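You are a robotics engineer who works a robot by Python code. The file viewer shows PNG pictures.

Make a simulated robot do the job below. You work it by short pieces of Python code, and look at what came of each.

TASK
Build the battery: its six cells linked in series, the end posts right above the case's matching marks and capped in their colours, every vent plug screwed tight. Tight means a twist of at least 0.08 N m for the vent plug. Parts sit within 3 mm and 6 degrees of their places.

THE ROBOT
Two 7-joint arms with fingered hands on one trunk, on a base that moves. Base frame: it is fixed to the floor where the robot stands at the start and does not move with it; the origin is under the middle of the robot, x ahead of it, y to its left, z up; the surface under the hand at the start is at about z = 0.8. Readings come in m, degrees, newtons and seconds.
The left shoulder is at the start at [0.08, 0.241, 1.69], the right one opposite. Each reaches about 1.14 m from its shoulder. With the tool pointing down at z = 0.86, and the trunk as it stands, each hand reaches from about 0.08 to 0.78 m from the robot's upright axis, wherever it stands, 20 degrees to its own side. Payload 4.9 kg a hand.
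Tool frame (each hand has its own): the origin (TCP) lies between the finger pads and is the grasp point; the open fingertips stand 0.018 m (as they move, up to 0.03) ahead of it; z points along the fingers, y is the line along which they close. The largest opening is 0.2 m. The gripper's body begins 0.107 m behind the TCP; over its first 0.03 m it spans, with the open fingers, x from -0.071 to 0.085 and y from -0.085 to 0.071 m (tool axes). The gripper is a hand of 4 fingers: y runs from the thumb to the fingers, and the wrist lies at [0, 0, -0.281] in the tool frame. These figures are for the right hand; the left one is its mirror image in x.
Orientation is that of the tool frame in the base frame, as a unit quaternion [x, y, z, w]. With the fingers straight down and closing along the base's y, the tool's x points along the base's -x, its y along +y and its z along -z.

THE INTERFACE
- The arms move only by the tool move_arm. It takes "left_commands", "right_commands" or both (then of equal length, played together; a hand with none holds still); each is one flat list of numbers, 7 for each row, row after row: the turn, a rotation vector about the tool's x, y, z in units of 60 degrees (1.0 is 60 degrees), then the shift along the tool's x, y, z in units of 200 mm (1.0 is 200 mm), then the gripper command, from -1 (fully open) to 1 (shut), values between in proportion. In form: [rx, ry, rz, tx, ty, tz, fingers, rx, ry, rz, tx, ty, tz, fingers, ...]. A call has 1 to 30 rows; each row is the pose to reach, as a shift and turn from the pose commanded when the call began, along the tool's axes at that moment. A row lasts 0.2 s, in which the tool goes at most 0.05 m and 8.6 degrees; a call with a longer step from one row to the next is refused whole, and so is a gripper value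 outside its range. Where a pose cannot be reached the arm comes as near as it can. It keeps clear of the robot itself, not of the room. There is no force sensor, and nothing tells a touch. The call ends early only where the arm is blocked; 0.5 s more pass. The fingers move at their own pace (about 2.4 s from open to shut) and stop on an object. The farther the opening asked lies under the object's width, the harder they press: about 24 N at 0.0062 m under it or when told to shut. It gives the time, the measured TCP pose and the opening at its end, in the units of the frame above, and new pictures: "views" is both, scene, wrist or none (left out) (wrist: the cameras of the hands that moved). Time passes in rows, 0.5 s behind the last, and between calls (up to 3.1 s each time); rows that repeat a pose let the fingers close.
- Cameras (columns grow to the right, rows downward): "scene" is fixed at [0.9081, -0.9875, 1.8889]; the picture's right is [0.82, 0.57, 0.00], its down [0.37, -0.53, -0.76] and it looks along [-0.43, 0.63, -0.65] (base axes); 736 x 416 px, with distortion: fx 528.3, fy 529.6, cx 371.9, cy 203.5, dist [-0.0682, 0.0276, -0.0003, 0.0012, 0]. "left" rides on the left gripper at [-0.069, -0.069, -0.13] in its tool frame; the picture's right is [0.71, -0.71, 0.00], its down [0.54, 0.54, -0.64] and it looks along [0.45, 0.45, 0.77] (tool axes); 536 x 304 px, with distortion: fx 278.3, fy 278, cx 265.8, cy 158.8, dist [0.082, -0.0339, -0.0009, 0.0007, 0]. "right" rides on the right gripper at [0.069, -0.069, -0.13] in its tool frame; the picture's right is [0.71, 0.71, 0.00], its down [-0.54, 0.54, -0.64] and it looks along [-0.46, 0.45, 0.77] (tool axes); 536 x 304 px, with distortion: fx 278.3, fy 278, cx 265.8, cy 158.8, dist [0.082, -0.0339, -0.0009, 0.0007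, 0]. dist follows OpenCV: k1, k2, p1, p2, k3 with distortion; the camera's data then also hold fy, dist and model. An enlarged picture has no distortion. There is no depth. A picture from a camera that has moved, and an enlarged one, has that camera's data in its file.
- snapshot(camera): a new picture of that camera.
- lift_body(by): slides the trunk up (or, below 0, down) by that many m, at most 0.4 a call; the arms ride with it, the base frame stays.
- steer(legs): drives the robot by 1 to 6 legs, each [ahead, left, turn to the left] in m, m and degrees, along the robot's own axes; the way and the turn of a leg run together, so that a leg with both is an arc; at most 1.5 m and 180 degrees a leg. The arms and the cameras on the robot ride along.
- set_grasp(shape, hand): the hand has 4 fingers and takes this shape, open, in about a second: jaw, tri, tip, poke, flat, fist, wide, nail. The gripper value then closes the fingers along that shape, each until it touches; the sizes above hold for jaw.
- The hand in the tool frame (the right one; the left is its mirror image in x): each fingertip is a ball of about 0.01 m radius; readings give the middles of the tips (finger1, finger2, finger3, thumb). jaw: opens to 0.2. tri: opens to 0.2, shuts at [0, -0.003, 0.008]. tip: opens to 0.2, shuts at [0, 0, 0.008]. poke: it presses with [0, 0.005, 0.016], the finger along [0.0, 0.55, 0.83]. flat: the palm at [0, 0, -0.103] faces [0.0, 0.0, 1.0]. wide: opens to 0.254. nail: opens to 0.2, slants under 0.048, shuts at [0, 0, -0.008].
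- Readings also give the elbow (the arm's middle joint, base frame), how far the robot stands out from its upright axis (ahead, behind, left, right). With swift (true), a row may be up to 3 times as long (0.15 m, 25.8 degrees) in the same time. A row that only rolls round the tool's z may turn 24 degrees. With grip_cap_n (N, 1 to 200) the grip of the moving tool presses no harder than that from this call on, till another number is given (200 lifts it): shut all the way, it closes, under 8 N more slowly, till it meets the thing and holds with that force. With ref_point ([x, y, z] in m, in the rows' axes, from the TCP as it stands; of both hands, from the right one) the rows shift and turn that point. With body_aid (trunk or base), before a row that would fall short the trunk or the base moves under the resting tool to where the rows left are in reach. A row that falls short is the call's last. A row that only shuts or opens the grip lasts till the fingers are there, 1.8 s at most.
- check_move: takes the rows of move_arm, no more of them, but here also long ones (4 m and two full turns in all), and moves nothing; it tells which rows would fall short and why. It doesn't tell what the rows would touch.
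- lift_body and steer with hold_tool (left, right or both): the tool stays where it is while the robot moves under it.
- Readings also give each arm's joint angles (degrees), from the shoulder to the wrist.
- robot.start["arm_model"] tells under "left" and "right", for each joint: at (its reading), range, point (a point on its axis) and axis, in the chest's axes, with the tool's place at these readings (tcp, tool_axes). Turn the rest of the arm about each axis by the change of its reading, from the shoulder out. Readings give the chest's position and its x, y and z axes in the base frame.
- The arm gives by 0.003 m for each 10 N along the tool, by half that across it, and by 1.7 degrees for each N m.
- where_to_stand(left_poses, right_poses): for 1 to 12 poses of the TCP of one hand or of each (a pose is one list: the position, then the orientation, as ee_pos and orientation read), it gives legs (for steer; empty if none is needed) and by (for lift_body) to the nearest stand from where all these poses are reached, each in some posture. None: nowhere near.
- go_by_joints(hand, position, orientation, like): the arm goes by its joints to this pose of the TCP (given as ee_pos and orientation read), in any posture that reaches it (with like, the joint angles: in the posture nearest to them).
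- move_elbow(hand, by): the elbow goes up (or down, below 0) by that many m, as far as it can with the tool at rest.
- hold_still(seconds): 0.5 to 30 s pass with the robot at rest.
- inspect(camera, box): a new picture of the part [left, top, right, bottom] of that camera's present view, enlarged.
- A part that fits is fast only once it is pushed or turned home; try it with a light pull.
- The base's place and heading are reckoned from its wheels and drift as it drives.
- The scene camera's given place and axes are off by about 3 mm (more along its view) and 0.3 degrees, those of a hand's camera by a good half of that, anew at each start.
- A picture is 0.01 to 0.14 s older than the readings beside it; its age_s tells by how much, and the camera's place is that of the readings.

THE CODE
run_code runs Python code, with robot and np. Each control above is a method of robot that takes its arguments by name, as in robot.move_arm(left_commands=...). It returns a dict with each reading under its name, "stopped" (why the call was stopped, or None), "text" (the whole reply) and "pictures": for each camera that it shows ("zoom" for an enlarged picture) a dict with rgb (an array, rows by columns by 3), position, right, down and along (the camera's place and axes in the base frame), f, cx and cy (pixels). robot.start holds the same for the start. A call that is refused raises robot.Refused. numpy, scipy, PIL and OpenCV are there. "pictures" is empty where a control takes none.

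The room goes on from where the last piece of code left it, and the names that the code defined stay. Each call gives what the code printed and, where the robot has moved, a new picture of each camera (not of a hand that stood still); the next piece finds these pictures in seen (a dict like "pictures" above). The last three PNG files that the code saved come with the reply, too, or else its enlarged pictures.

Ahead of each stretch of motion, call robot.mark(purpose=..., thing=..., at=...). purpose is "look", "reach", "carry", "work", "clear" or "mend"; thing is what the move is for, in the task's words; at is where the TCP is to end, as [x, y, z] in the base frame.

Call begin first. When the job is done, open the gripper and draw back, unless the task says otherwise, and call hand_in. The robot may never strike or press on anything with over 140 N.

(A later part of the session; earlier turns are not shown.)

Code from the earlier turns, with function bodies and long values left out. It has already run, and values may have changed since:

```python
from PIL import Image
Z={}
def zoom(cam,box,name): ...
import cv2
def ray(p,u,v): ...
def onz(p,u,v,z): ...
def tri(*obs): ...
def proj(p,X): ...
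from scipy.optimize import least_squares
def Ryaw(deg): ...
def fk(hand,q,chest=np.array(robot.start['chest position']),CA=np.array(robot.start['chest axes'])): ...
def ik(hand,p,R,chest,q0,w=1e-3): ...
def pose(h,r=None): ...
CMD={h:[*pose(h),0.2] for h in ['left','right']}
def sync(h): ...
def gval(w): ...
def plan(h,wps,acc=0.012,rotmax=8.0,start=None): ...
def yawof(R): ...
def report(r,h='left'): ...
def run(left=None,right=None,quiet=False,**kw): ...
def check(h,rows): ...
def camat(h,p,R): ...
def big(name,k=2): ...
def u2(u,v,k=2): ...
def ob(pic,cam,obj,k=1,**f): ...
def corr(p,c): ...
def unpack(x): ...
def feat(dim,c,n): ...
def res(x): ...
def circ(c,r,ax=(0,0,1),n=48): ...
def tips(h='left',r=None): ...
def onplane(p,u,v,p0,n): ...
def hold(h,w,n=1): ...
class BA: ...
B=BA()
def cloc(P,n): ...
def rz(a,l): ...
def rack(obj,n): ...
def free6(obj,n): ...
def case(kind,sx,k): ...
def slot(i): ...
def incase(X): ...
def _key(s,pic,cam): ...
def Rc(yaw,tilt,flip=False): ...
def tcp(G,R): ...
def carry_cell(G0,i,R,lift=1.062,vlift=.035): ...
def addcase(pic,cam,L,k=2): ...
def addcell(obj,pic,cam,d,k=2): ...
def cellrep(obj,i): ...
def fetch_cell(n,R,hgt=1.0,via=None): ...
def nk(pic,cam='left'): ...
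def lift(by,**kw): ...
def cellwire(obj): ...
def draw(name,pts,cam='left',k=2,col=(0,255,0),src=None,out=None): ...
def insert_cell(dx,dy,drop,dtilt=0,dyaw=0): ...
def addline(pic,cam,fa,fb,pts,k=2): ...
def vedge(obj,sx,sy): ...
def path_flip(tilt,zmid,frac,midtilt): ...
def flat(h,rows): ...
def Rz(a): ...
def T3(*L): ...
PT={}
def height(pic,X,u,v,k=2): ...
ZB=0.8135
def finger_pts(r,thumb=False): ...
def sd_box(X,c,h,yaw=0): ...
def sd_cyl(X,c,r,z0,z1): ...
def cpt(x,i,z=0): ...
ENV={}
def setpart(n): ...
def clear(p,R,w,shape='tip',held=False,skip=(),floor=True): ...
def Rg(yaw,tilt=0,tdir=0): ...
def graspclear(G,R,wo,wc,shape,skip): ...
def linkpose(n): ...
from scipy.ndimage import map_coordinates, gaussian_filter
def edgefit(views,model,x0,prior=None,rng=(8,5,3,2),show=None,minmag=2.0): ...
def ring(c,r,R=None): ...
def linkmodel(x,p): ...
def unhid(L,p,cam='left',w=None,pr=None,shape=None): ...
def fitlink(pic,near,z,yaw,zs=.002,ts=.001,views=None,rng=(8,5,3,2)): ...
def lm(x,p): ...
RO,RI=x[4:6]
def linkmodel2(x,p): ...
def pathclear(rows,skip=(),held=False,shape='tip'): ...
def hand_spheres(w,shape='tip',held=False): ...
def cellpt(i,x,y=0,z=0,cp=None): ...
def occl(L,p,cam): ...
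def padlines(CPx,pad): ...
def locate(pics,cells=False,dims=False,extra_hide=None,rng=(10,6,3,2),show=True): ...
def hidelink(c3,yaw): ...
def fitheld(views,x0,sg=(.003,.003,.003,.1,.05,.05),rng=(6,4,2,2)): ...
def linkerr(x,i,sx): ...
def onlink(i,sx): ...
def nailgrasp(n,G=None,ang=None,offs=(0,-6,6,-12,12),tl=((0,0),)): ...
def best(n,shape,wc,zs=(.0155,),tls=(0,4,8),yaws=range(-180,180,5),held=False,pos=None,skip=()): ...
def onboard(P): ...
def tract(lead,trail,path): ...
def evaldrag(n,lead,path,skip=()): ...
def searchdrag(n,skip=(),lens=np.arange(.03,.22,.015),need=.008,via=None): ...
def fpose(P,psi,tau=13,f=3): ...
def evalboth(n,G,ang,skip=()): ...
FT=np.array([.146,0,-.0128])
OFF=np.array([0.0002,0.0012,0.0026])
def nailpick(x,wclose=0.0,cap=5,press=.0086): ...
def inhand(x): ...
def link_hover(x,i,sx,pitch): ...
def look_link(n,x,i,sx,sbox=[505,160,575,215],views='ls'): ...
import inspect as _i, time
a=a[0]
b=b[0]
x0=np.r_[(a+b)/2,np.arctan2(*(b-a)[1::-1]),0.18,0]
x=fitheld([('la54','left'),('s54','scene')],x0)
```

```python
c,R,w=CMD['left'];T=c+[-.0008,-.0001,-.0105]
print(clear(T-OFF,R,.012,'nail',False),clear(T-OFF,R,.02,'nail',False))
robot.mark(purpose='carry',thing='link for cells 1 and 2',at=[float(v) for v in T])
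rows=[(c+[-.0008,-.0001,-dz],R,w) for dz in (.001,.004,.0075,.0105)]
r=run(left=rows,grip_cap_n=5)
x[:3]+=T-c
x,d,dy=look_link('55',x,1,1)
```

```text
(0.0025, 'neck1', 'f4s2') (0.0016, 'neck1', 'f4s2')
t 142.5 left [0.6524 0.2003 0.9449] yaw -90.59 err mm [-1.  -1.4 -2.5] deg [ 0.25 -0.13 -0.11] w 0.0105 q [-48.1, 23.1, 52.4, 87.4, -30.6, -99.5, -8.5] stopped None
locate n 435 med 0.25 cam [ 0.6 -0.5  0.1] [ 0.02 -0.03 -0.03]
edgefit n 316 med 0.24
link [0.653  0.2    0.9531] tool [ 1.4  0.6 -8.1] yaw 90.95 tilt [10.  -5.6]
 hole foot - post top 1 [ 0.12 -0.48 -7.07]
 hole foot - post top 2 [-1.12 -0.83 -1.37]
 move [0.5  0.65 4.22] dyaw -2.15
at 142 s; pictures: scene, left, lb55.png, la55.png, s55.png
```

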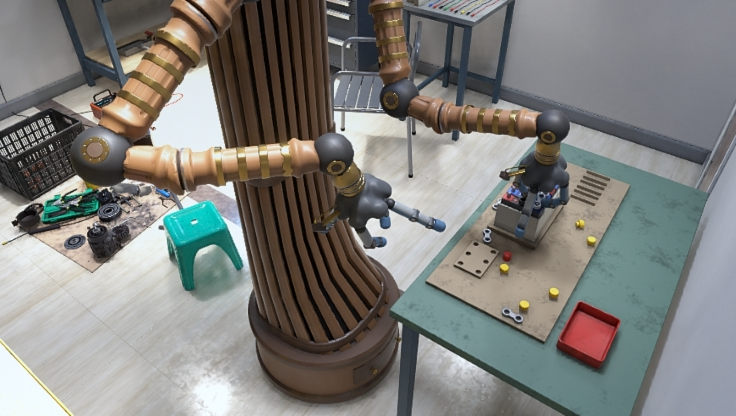

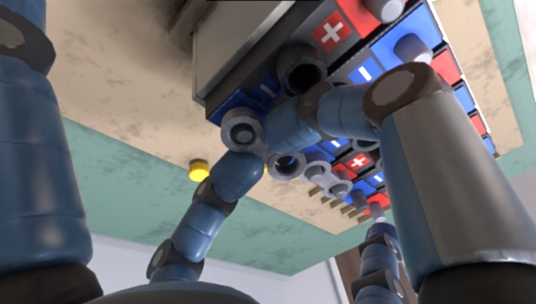

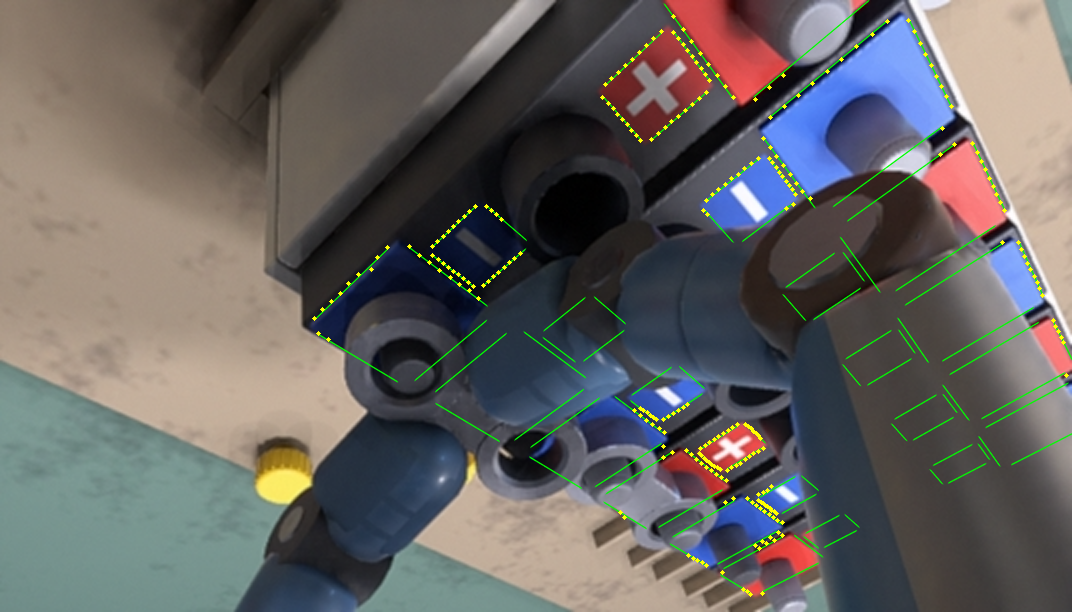

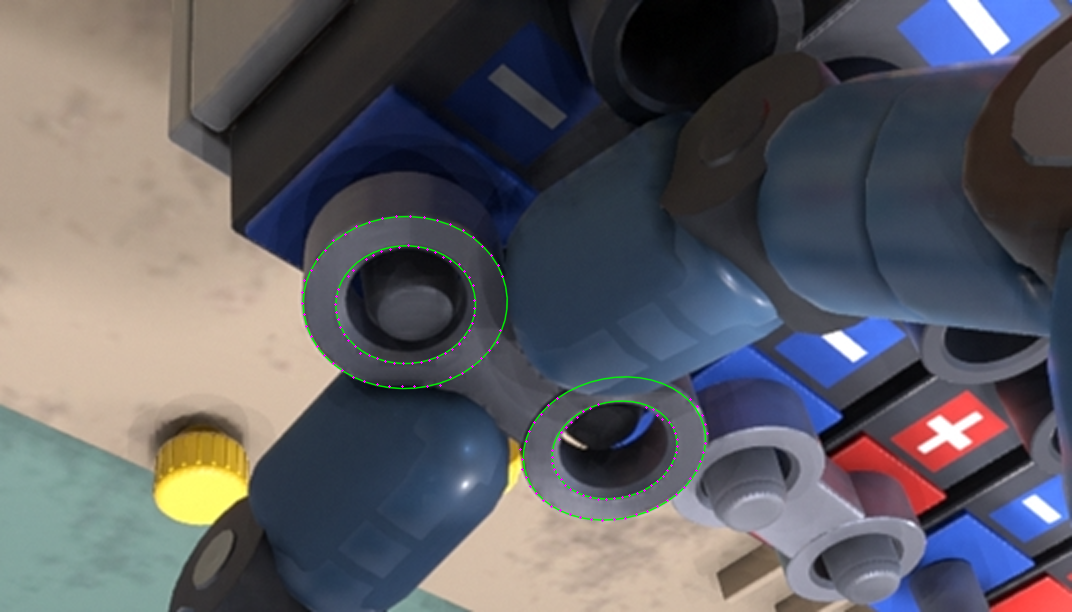

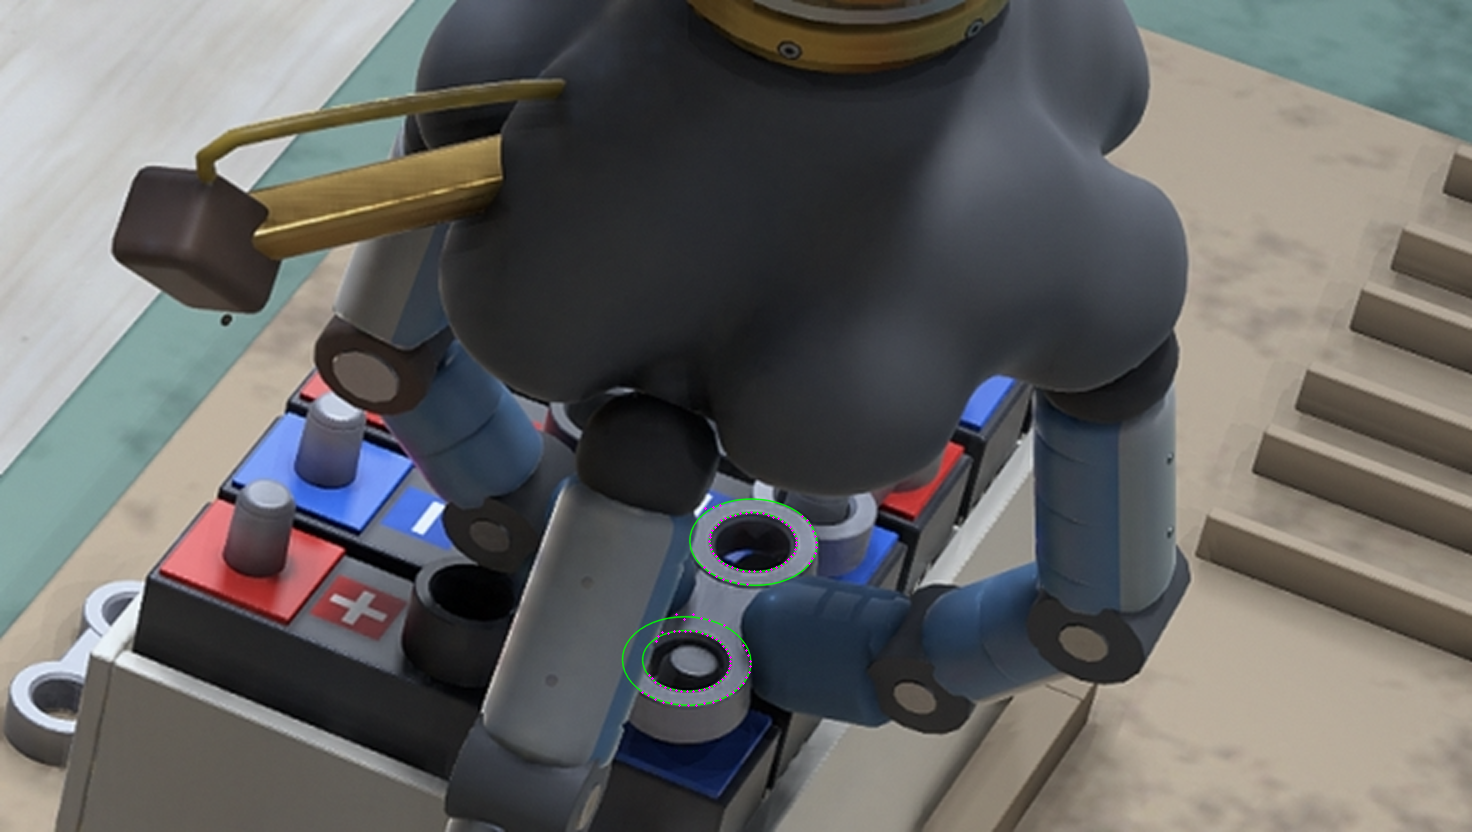

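```python
c,R,w=CMD['left'];T=c+[.0005,.0005,-.0015]
robot.mark(purpose='clear',thing='link for cells 1 and 2',at=[float(v) for v in T+[0,0,.035]])
rows=[(T,R,w),(T,R,.019),(T,R,.019)]
rows+=plan('left',[dict(p=T+[0,0,.035],v=.014)],start=(T,R,.019))
r=run(left=rows,grip_cap_n=5)
x=np.r_[(cellpt(1,.042,0,0)+cellpt(2,.042,0,0))[:2]/2,.9434,x[3],0,0]
x,d,dy=look_link('56',x,1,1)
```

```text
t 144.6 left [0.656  0.1998 0.978 ] yaw -90.60 err mm [ 2.1 -2.4 -2.9] deg [ 0.17 -0.21 -0.11] w 0.0189 q [-48.3, 24.6, 52.6, 90.6, -32.2, -102.9, -10.7] stopped None
locate n 388 med 0.26 cam [-0.   0.2 -0.7] [ 0.08 -0.   -0.11]
edgefit n 308 med 0.27
link [0.6535 0.2023 0.9431] tool [-4.9 -2.7 34.7] yaw 89.21 tilt [-0.2 -0. ]
 hole foot - post top 1 [ -0.91   0.03 -14.43]
 hole foot - post top 2 [ -0.87   0.18 -14.52]
 move [ 0.89 -0.1  14.47] dyaw 0.07
at 145 s; pictures: scene, left, lb56.png, la56.png, s56.png
```

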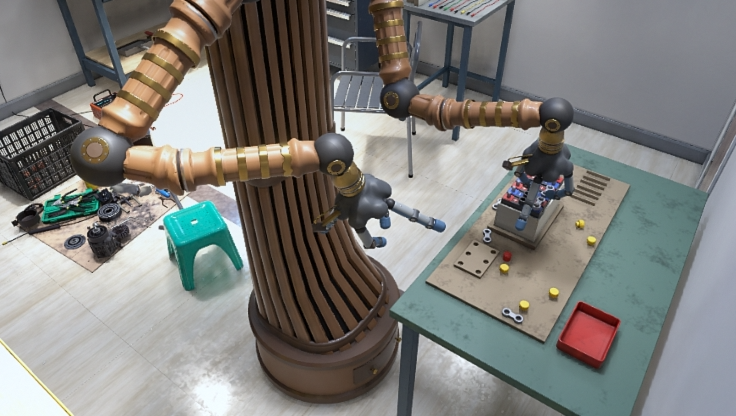

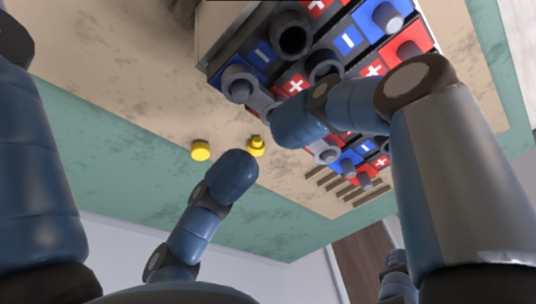

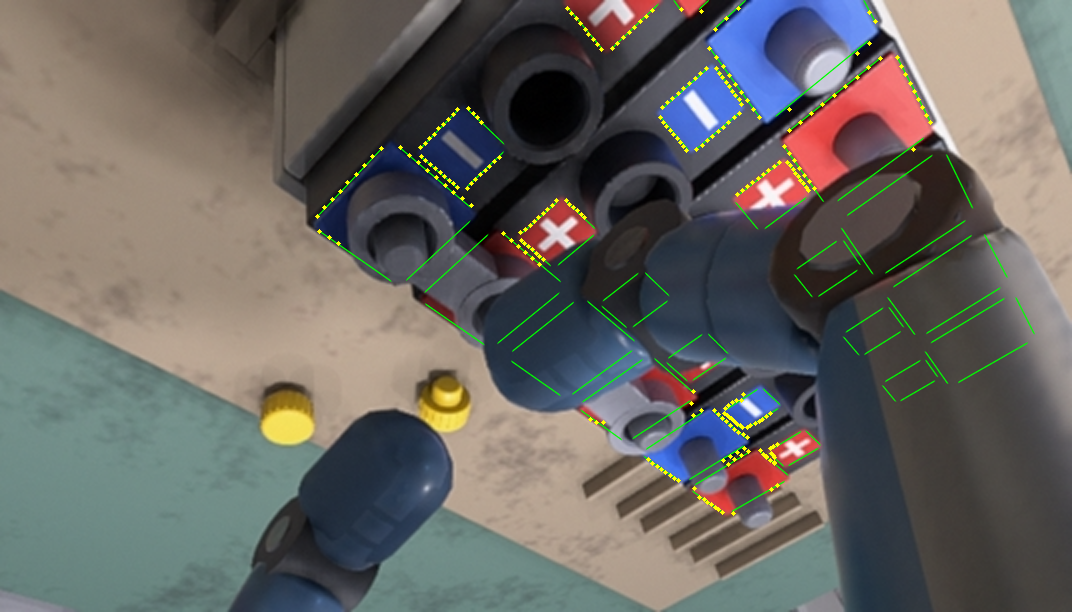

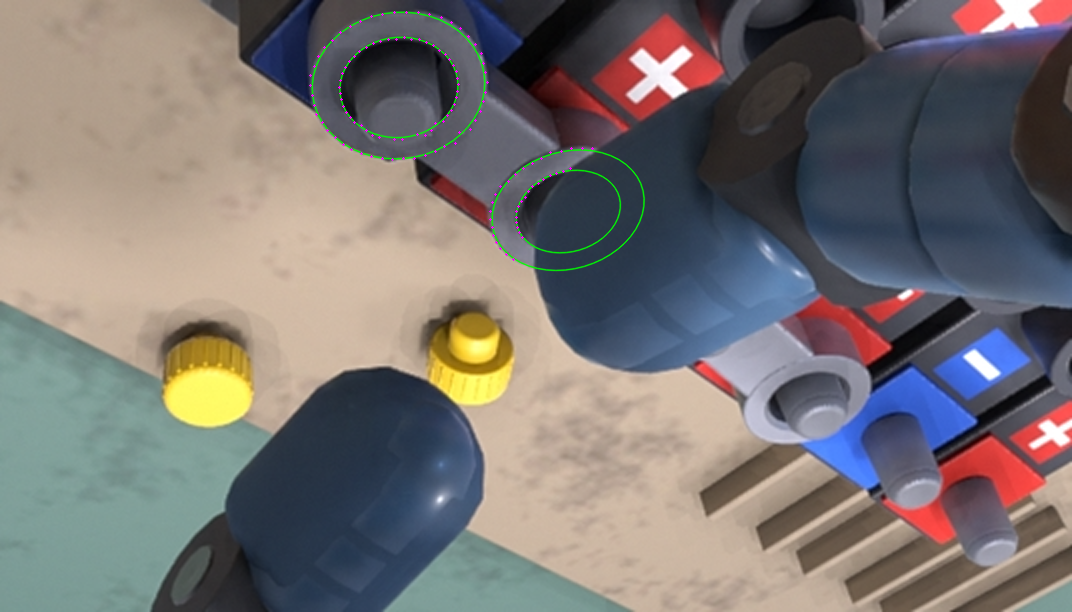

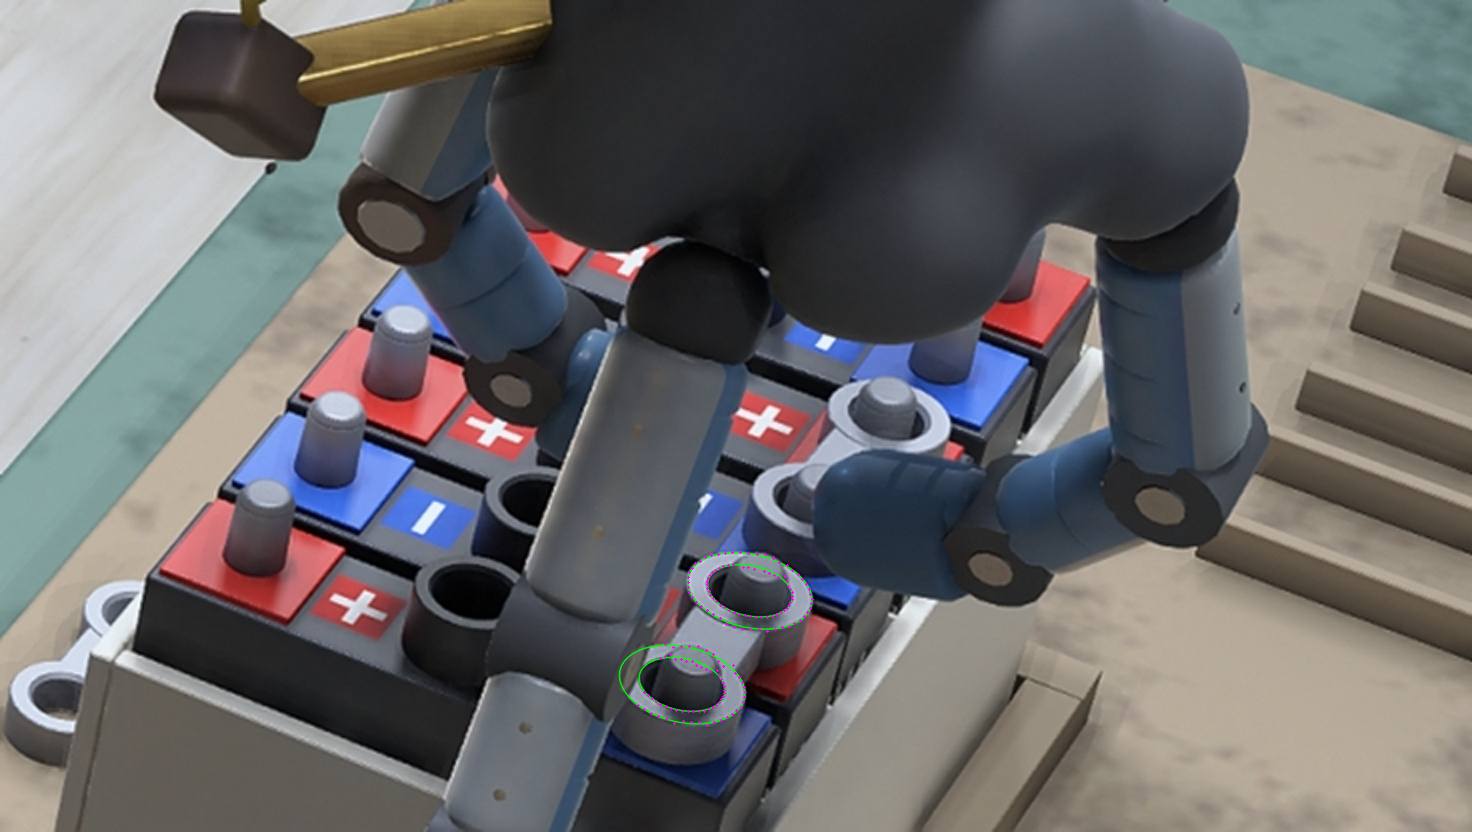

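```python
onlink(1,1)
zoom('left',[228,122,288,168],'lD');zoom('scene',[562,210,602,250],'sD');big('lD');big('sD')
print(Z['lD']['rgb'].shape,Z['sD']['rgb'].shape)
print(PT);print(list(ENV.keys()));print(FT)
```

```text
(306, 536, 3) (416, 736, 3)
{'D': array([0.7218, 0.2926, 0.8324]), 'E': array([0.8121, 0.2687, 0.8324]), 'F': array([0.5955, 0.4239, 0.832 ]), 'blue': array([0.6488, 0.4189, 0.8314]), 'k4a': array([0.7713, 0.4067, 0.8221]), 'k4b': array([0.8039, 0.4048, 0.8216]), 'k5a': array([0.5176, 0.256 , 0.8257]), 'k5b': array([0.5193, 0.2912, 0.8236]), 'k1a': array([0.5428, 0.1372, 0.8241]), 'k1b': array([0.5573, 0.1072, 0.824 ]), 'k2a': array([ 0.711 , -0.1054,  0.8231]), 'k2b': array([ 0.7444, -0.1073,  0.8224]), 'k3a': array([0.731 , 0.105 , 0.8232]), 'k3b': array([0.7292, 0.138 , 0.8232]), 'red': array([0.6336, 0.0734, 0.8346]), 'A': array([0.6465, 0.023 , 0.8344]), 'Bp': array([ 0.7407, -0.0672,  0.8344]), 'Cp': array([0.7893, 0.0159, 0.8348])}
['case', 'heads', 'frame', 'plate', 'railsN', 'railsF', 'tray', 'neck1', 'post1-1', 'post1+1', 'neck2', 'post2-1', 'post2+1', 'neck3', 'post3-1', 'post3+1', 'neck4', 'post4-1', 'post4+1', 'neck5', 'post5-1', 'post5+1', 'neck6', 'post6-1', 'post6+1', 'k1', 'k2', 'k5', 'A', 'Bp', 'Cp', 'E', 'F', 'red', 'blue', 'on_L3', 'on_L1']
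[ 0.146   0.     -0.0128]
at 145 s; pictures: lD.png, sD.png
```

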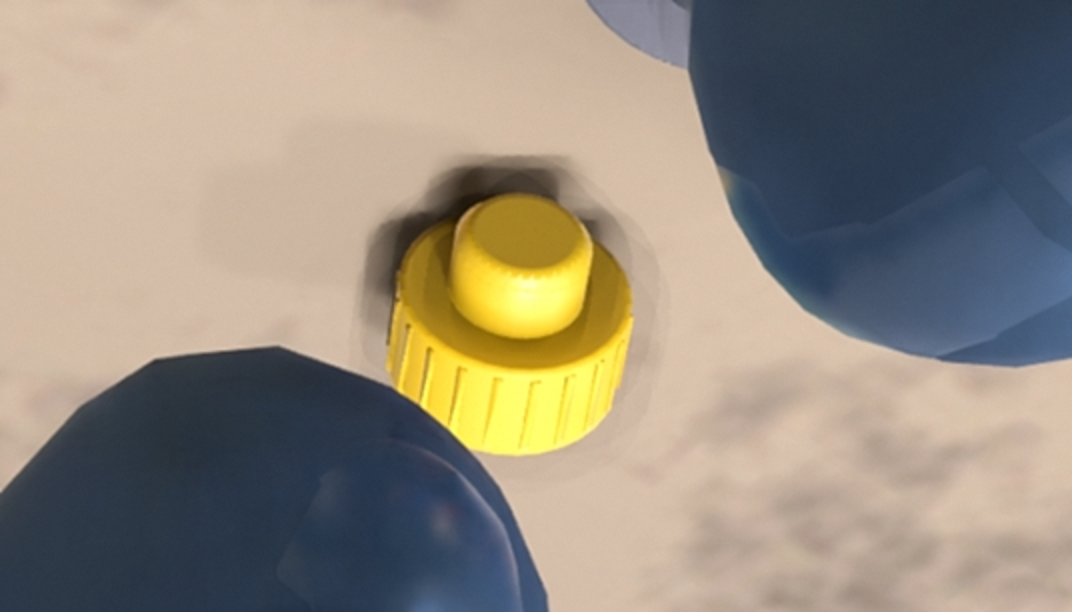

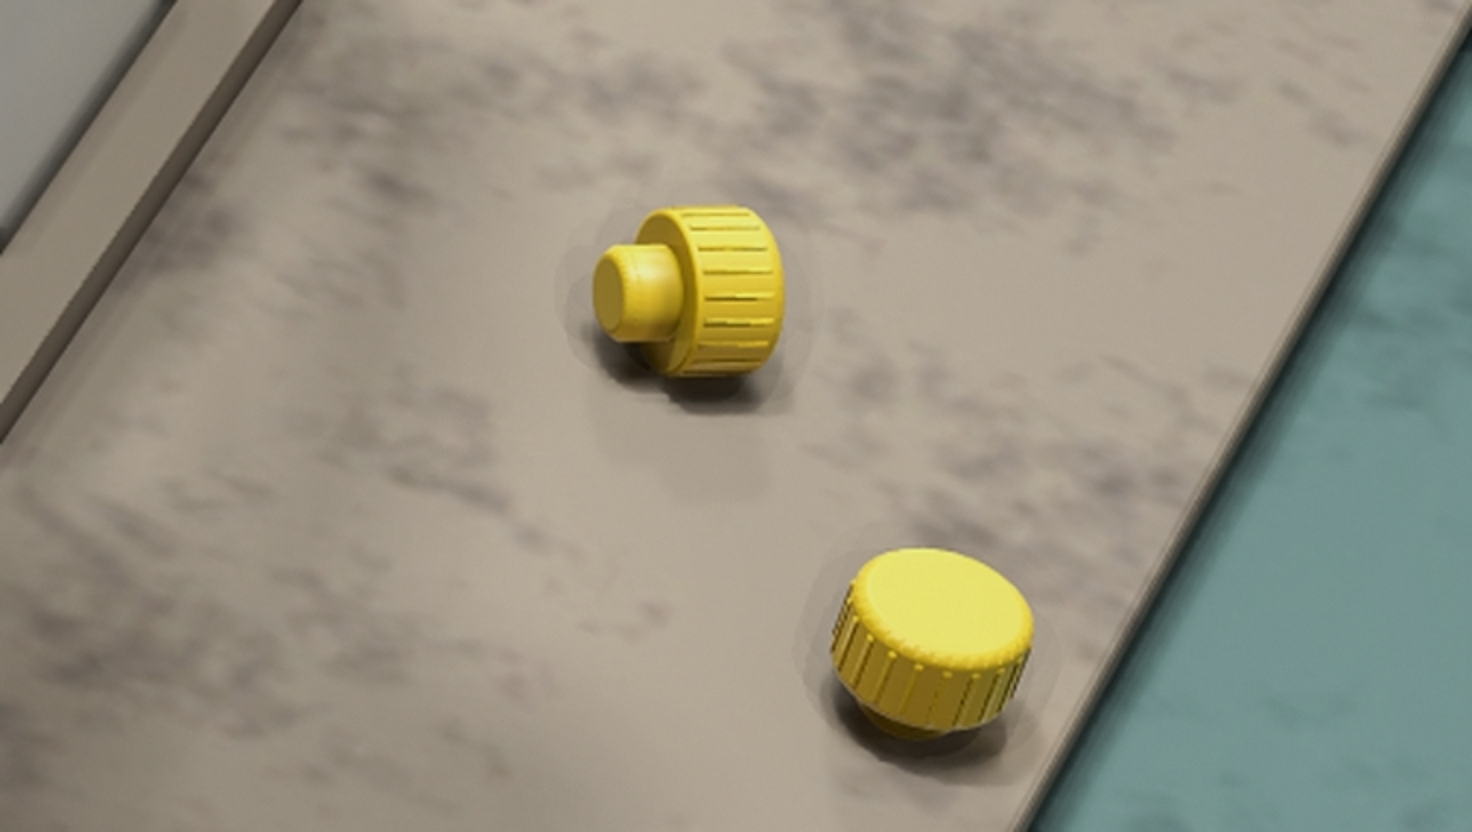

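```python
from scipy.spatial import ConvexHull
PD=dict(rh=.0135,hh=.0135,rs=.0072,ls=.009,e1=.0015,e2=.0015)
def plugprof(D):
    pr=[]
    for a in np.linspace(0,np.pi/2,4): pr.append((D['rh']-D['e1']+D['e1']*np.sin(a),-D['e1']+D['e1']*np.cos(a)))
    for a in np.linspace(0,np.pi/2,3): pr.append((D['rh']-.0008+.0008*np.cos(a),-D['hh']+.0008-.0008*np.sin(a)))
    ps=[(D['rs'],-D['hh'])]
    for a in np.linspace(0,np.pi/2,4): ps.append((D['rs']-D['e2']+D['e2']*np.cos(a),-D['hh']-D['ls']+D['e2']-D['e2']*np.sin(a)))
    return pr,ps
def plugrings(top,ax,D=None,n=48):
    pr,ps=plugprof(D or PD);ax=np.array(ax,float)/np.linalg.norm(ax)
    return [np.concatenate([circ(top+ax*z,r,ax,n) for r,z in P_]) for P_ in (pr,ps)]
def sdhull(uv,q):
    e=ConvexHull(uv).equations;return (q@e[:,:2].T+e[:,2]).max(1)
def camof(p): return 'scene' if p[0] in 'sp' else 'right' if p[0]=='r' else 'left'
def ymask(p):
    im=Z[p]['rgb'].astype(float);return (np.minimum(im[...,0],im[...,1])-im[...,2])/(im[...,:2].mean(2)+20)
def ycont(p,th=.42):
    m=cv2.resize(gaussian_filter(ymask(p),.6),None,fx=4,fy=4,interpolation=cv2.INTER_LINEAR)>th
    cs,_=cv2.findContours(m.astype(np.uint8),cv2.RETR_EXTERNAL,cv2.CHAIN_APPROX_NONE)
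    return [(c[::6,0]+.5)/4-.5 for c in cs if len(c)>60]
def plugres(top,ax,p,q,D=None):
    c=B.cam(p,camof(p));return np.min([sdhull(proj(c,L),q) for L in plugrings(top,ax,D)],0)
def showplug(p,L,q=None):
    c=B.cam(p,camof(p));im=cv2.resize(np.ascontiguousarray(Z[p]['rgb']),None,fx=2,fy=2,interpolation=cv2.INTER_CUBIC)
    for top,ax in L:
        for X in plugrings(top,ax):
            uv=proj(c,X);uv=(uv[ConvexHull(uv).vertices]+.5)*2-.5;cv2.polylines(im,[np.round(uv*16).astype(np.int32)],True,(0,0,255),1,cv2.LINE_AA,4)
        uv=(proj(c,circ(top,PD['rh']-PD['e1'],ax))+.5)*2-.5;cv2.polylines(im,[np.round(uv*16).astype(np.int32)],True,(0,160,0),1,cv2.LINE_AA,4)
    if q is not None:
        for a in q: cv2.circle(im,tuple(int(round(v)) for v in (a+.5)*2-.5),1,(255,0,255),-1)
    Image.fromarray(im).save(p+'.png')
e=T3(('lD',527,230,2),('sD',609,294,2));print(e)
cl=max(ycont('lD'),key=len);cs=sorted(ycont('sD'),key=lambda c:c[:,0].mean());print([len(c) for c in cs])
def un(x):
    D=dict(PD);D['rh'],D['hh'],D['rs'],D['ls'],D['e1'],D['e2']=x[8:14];return x[:3],np.array([np.cos(x[3])*np.cos(x[4]),np.sin(x[3])*np.cos(x[4]),np.sin(x[4])]),x[5:8],D
x0=np.r_[e[0]+.022*np.array([.76,.64,0]),.7,0,.8121,.2687,ZB+.022,.0135,.0135,.0072,.009,.0015,.0015]
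def f(x):
    t,ax,tE,D=un(x)
    return np.r_[plugres(t,ax,'lD',cl,D),plugres(t,ax,'sD',cs[0],D),plugres(tE,[0,0,1],'sD',cs[-1],D),(tE[2]-ZB-D['hh']-D['ls'])*3000,(x[12:]-.0015)*1000]
r_=least_squares(f,x0,loss='cauchy',f_scale=2,x_scale=np.r_[[.001]*3,.05,.05,[.001]*9]);r_=least_squares(f,r_.x,loss='cauchy',f_scale=.6,x_scale=np.r_[[.001]*3,.05,.05,[.001]*9])
t,ax,tE,D=un(r_.x);print(t,np.degrees(r_.x[3:5]),tE,{k:round(v*1000,2) for k,v in D.items()},np.median(np.abs(r_.fun)))
PD.update(D);showplug('lD',[(t,ax)],cl);showplug('sD',[(t,ax),(tE,[0,0,1])],np.concatenate(cs));DT,DAX=t,ax
```

```text
(array([0.7528, 0.316 , 0.8251]), [0.00024124331392204304, 0.00024124331392217364])
[183, 200]
[0.7688 0.3279 0.8251] [36.949  -0.8817] [0.8129 0.2696 0.8311] {'rh': np.float64(11.97), 'hh': np.float64(11.23), 'rs': np.float64(6.94), 'ls': np.float64(9.82), 'e1': np.float64(0.0), 'e2': np.float64(5.03)} 0.5255170683870176
at 145 s; pictures: lD.png, sD.png
```

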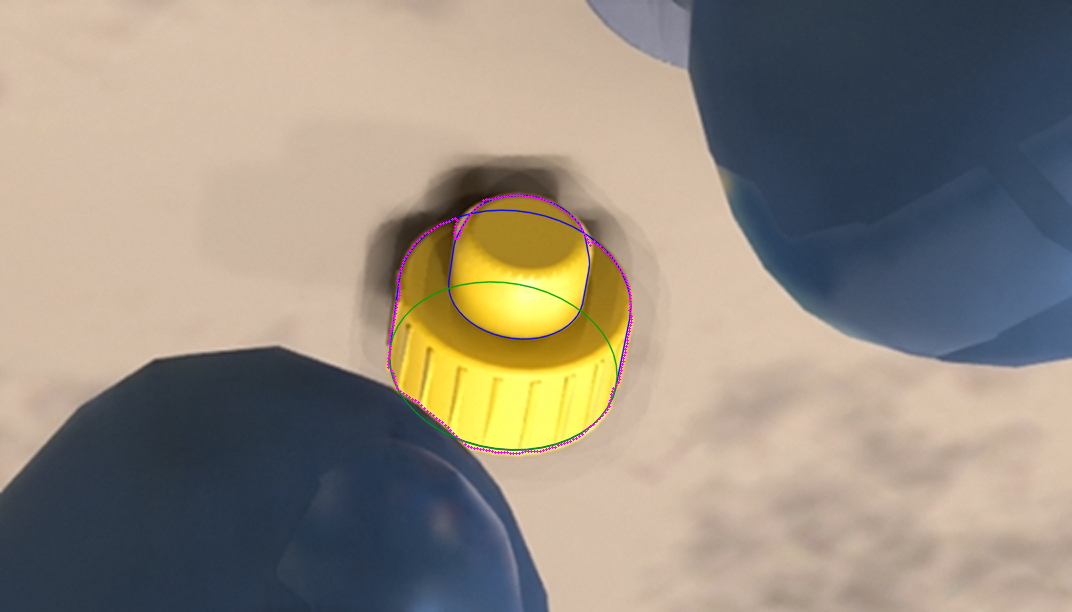

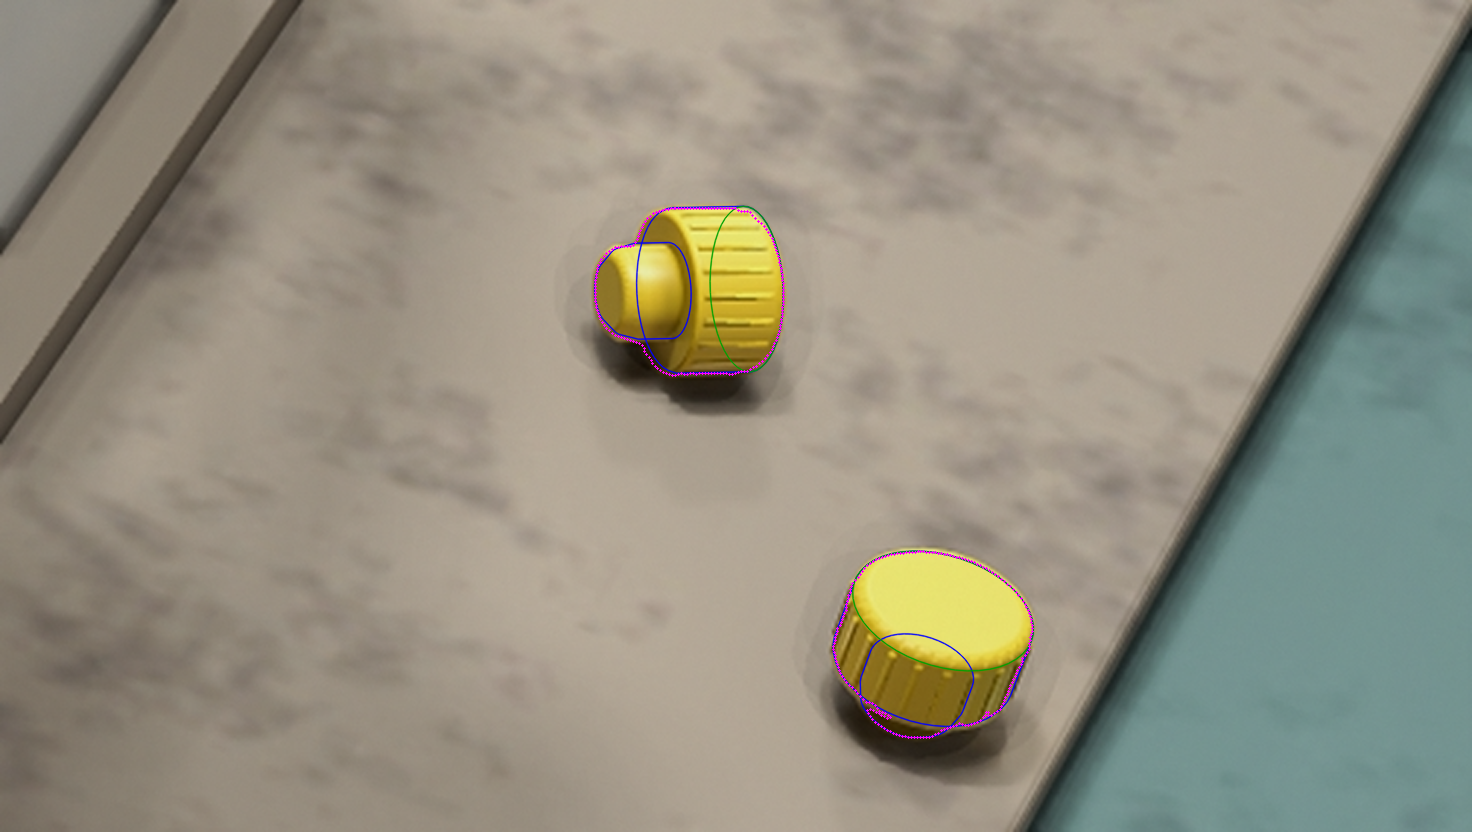

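```python
cl=max(ycont('lD',.36),key=len);cs=sorted(ycont('sD',.33),key=lambda c:c[:,0].mean())
clo=cl[~((cl[:,0]*2<470)&(cl[:,1]*2>380))]
def f(x):
    t,ax,tE,D=un(x)
    return np.r_[plugres(t,ax,'lD',clo,D),plugres(t,ax,'sD',cs[0],D),plugres(tE,[0,0,1],'sD',cs[-1],D),[(tE[2]-ZB-D['hh']-D['ls'])*1000]*30,np.repeat((x[12:]-.0016)*1000,20)]
x0=np.r_[DT,.645,0,.8121,.2687,ZB+.022,.0122,.012,.007,.009,.0016,.0016]
r_=least_squares(f,x0,loss='soft_l1',f_scale=1,x_scale=np.r_[[.001]*3,.05,.05,[.001]*9])
t,ax,tE,D=un(r_.x);print(t,np.degrees(r_.x[3:5]),tE,{k:round(float(v)*1000,2) for k,v in D.items()},np.median(np.abs(r_.fun)))
PD.update(D);showplug('lD',[(t,ax)],cl);showplug('sD',[(t,ax),(tE,[0,0,1])],np.concatenate(cs));DT,DAX=t,ax
```

```text
[0.769  0.328  0.8255] [37.6722 -1.1868] [0.8131 0.2668 0.8341] {'rh': 12.12, 'hh': 11.95, 'rs': 6.53, 'ls': 8.68, 'e1': 0.78, 'e2': 1.96} 0.4971299075775377
at 145 s; pictures: lD.png, sD.png
```

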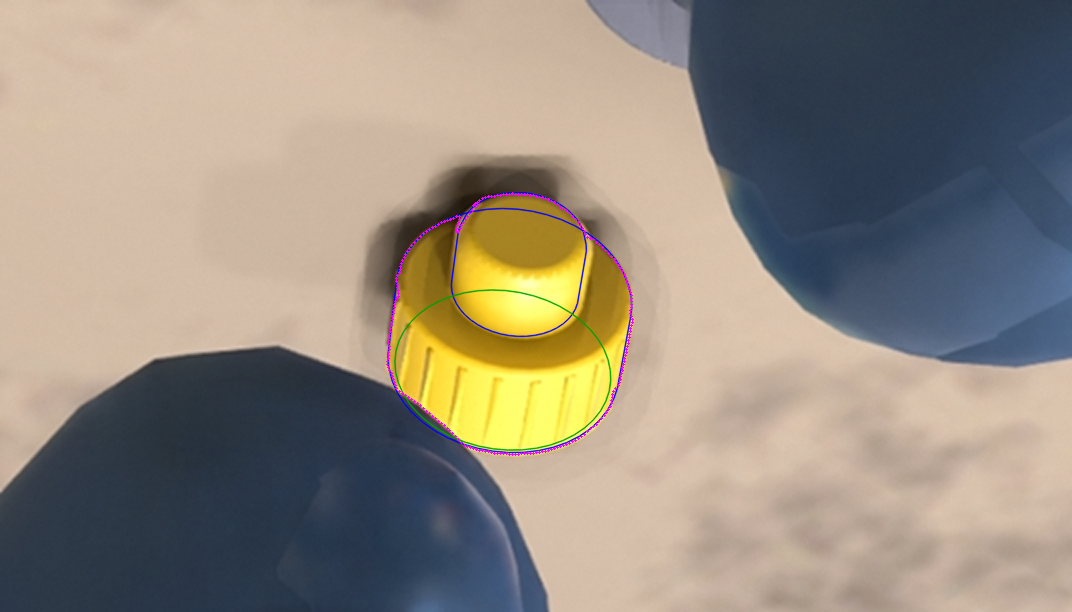

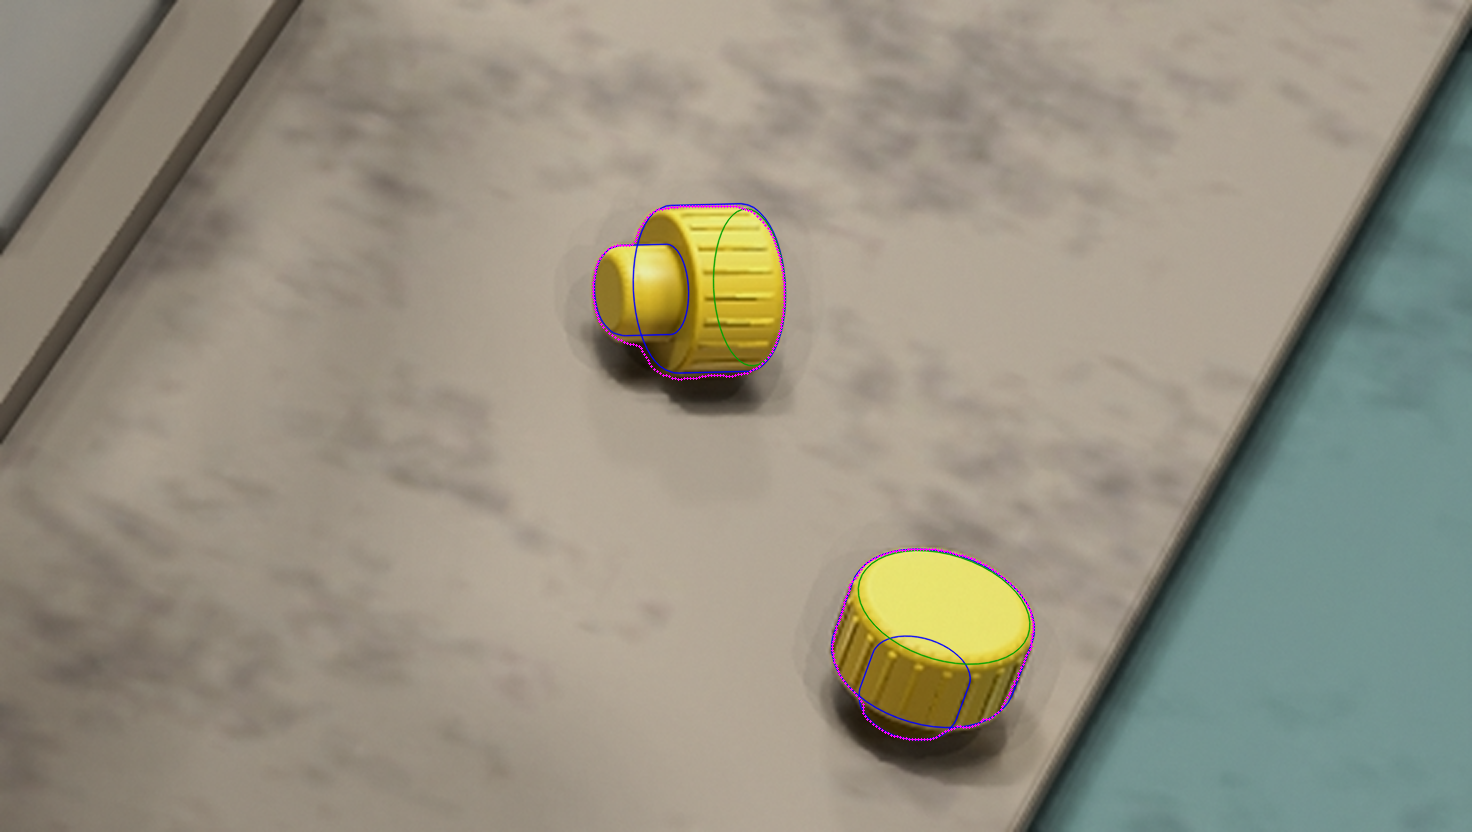

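```python
PD.update(rh=.012,hh=.012,rs=.0069,ls=.0095,e1=.0012,e2=.002)
PT['D']=DT-DAX*.008;ENV['D']=lambda X:sd_cyl(X,PT['D'],.017,ZB,ZB+.025)
out=[]
for ex in np.arange(.70,.80,.01):
    for ey in np.arange(.04,.16,.01):
        for kx in (.70,.72,.74,.76):
            path=[(.60,.113),(kx,.11),(ex,ey)]
            if ex<kx-.02: continue
            e=evaldrag('k1','b',path)
            if e[0]!=-1: out.append((e[0][0],e[0][1:],kx,round(ex,2),round(ey,2),e[1],e[3].round(3),e[4]))
out.sort(key=lambda a:-a[0])
for o in [o for o in out if 50<o[-1]<135][:14]: print(o)
print(evaldrag('k1','b',[(.60,.113),(.75,.11)]))
for psi in (45,60,75,90,105,120,135):
    L=[]
    for q in [(.5573,.1072),(.58,.11),(.60,.113),(.63,.112),(.66,.112),(.69,.11),(.72,.11),(.74,.09),(.74,.06)]:
        T,R=fpose(np.r_[q,ZB+.013],psi);L.append(clear(T,R,.019,'nail',False,['k1'])[:2])
    print(psi,L)
```

```text
(0.0212, ('frame', 'f1s2'), 0.76, np.float64(0.76), np.float64(0.04), np.float64(0.0089), array([0.756, 0.056]), 105)
(0.0154, ('frame', 'f1s2'), 0.76, np.float64(0.77), np.float64(0.04), np.float64(0.0059), array([0.764, 0.055]), 111)
(0.0092, ('Bp', 'f3s2'), 0.76, np.float64(0.75), np.float64(0.05), np.float64(0.0089), array([0.746, 0.066]), 103)
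(0.0086, ('frame', 'f1s2'), 0.76, np.float64(0.76), np.float64(0.05), np.float64(0.0089), array([0.754, 0.066]), 109)
(0.0026, ('frame', 'f1s2'), 0.76, np.float64(0.77), np.float64(0.05), np.float64(0.0089), array([0.763, 0.065]), 116)
(0.0019, ('Bp', 'f3s2'), 0.76, np.float64(0.75), np.float64(0.04), np.float64(0.0089), array([0.748, 0.056]), 98)
(0.0016, ('frame', 'f1s2'), 0.74, np.float64(0.74), np.float64(0.04), np.float64(0.0089), array([0.736, 0.056]), 105)
(0.0005, ('frame', 'f1s2'), 0.76, np.float64(0.75), np.float64(0.06), np.float64(0.0089), array([0.745, 0.076]), 109)
(-0.0015, ('A', 'f1s2'), 0.76, np.float64(0.76), np.float64(0.15), np.float64(0.0089), array([0.75 , 0.136]), 55)
(-0.0018, ('Bp', 'f3s2'), 0.76, np.float64(0.74), np.float64(0.06), np.float64(0.0089), array([0.737, 0.076]), 101)
(-0.0022, ('frame', 'f1s2'), 0.72, np.float64(0.7), np.float64(0.04), np.float64(0.0089), array([0.7  , 0.057]), 91)
(-0.0043, ('frame', 'f1s2'), 0.74, np.float64(0.75), np.float64(0.04), np.float64(0.0089), array([0.744, 0.055]), 111)
(-0.0051, ('Bp', 'f3s2'), 0.74, np.float64(0.72), np.float64(0.04), np.float64(0.0089), array([0.72 , 0.057]), 92)
(-0.0059, ('case', 'f4s0'), 0.76, np.float64(0.74), np.float64(0.15), np.float64(0.0089), array([0.734, 0.134]), 70)
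((-0.0104, 'post1+1', 'cam'), np.float64(0.0089), np.float64(0.0943), array([0.7335, 0.1104]), 179)
45 [(0.007, 'plate'), (0.0099, 'plate'), (0.013, 'plate'), (0.0096, 'red'), (0.0119, 'red'), (0.0237, 'plate'), (0.0179, 'A'), (0.0171, 'A'), (0.0275, 'plate')]
60 [(0.0062, 'plate'), (0.009, 'plate'), (0.0121, 'plate'), (0.0075, 'red'), (0.0116, 'red'), (0.0237, 'plate'), (0.0178, 'A'), (0.0251, 'A'), (0.0264, 'Bp')]
75 [(0.0057, 'plate'), (0.0085, 'plate'), (0.0114, 'plate'), (0.0057, 'red'), (0.0125, 'red'), (0.0295, 'plate'), (0.0241, 'Bp'), (0.0127, 'Bp'), (0.0135, 'Bp')]
90 [(0.0055, 'plate'), (0.0083, 'plate'), (0.0112, 'plate'), (0.0048, 'red'), (0.0144, 'red'), (0.0247, 'Bp'), (0.0198, 'Bp'), (0.0135, 'Bp'), (0.0141, 'Bp')]
105 [(0.0057, 'plate'), (0.0085, 'plate'), (0.0115, 'plate'), (0.0049, 'red'), (0.0171, 'red'), (0.0261, 'Cp'), (0.0195, 'Bp'), (0.0125, 'Bp'), (0.0132, 'Bp')]
120 [(0.0063, 'plate'), (0.0091, 'plate'), (0.0122, 'plate'), (0.0062, 'red'), (0.0191, 'Cp'), (0.0125, 'Cp'), (0.0158, 'Cp'), (0.0175, 'tray'), (0.0175, 'tray')]
135 [(0.0072, 'plate'), (0.0101, 'plate'), (0.0132, 'plate'), (0.0081, 'red'), (0.0119, 'Cp'), (0.0118, 'Cp'), (0.0159, 'Cp'), (0.0142, 'tray'), (0.0142, 'tray')]
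at 145 s; pictures: none, as the robot has not moved
```

```python
b=PT['k1b'][:2];T,R=fpose(np.r_[b,ZB+.013+.02],100);T=T+OFF
rows=plan('left',[dict(p=[T[0]+.005,T[1]+.005,1.0],R=Rg(-82,6,98),w=.024,b=.05),dict(p=T,R=R,v=.03)])
print(len(rows),pathclear([(p-OFF,R_,w) for p,R_,w in rows],['k1'],shape='nail'));print([clear(p-OFF,R_,w,'nail')[0] for p,R_,w in rows])
print(tips('right'))
check('left',rows)
```

```text
12 (0.0198, 'plate', 'f3s2')
[0.0304, 0.0354, 0.0576, 0.0527, 0.0485, 0.0485, 0.0576, 0.0556, 0.051, 0.047, 0.0229, 0.0119]
[[ 0.2852 -0.2886  1.0208]
 [ 0.4144 -0.2197  1.0503]
 [ 0.55   -0.2044  1.1026]
 [ 0.4296 -0.2568  1.0383]]
every row is in reach
left fingertips at the last pose, as now bent (base frame): [[0.607, -0.17, 0.909], [0.602, -0.03, 0.874], [0.558, 0.108, 0.846], [0.564, -0.037, 0.874]]
at 145 s; pictures: scene
```

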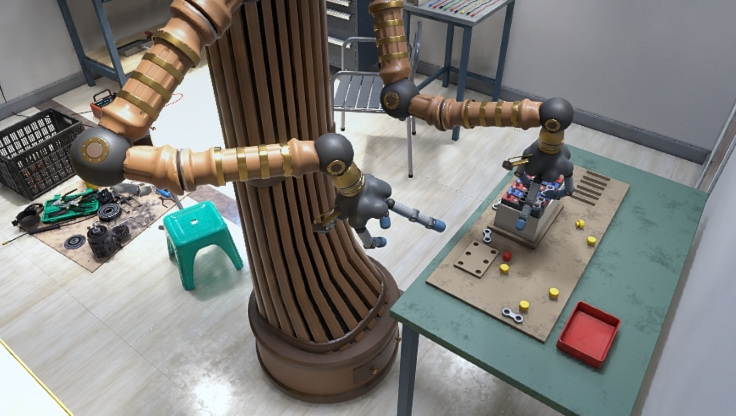

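```python
robot.mark(purpose='reach',thing='link for cells 5 and 6',at=[float(v) for v in T])
r=run(left=rows)
zoom('scene',[465,215,515,255],'s57');big('s57')
tp=tips()[2];print(tp,b)
c=B.cam('s57','scene')
draw('s57',[circ(tp,.01,c['along']),ring(np.r_[PT['k1a'][:2],ZB+.0097],RO),ring(np.r_[b,ZB+.0097],RO),ring(np.r_[b,ZB+.0097],RI)],'scene');
zoom('left',[300,170,460,304],'l57');big('l57');c=B.cam('l57','left')
draw('l57',[circ(tp,.01,tp-c['position']),ring(np.r_[PT['k1a'][:2],ZB+.0097],RO),ring(np.r_[b,ZB+.0097],RO),ring(np.r_[b,ZB+.0097],RI)],'left');
```

```text
t 147.5 left [ 0.5819 -0.0356  0.8641] yaw -80.04 err mm [-0.8 -1.1 -5.4] deg [-0.04 -0.01 -0.04] w 0.0224 q [-73.8, 18.6, 66.1, 84.8, -4.6, -88.1, 18.2] stopped None
[0.5565 0.1076 0.8433] [0.5573 0.1072]
at 148 s; pictures: scene, left, s57.png, l57.png
```

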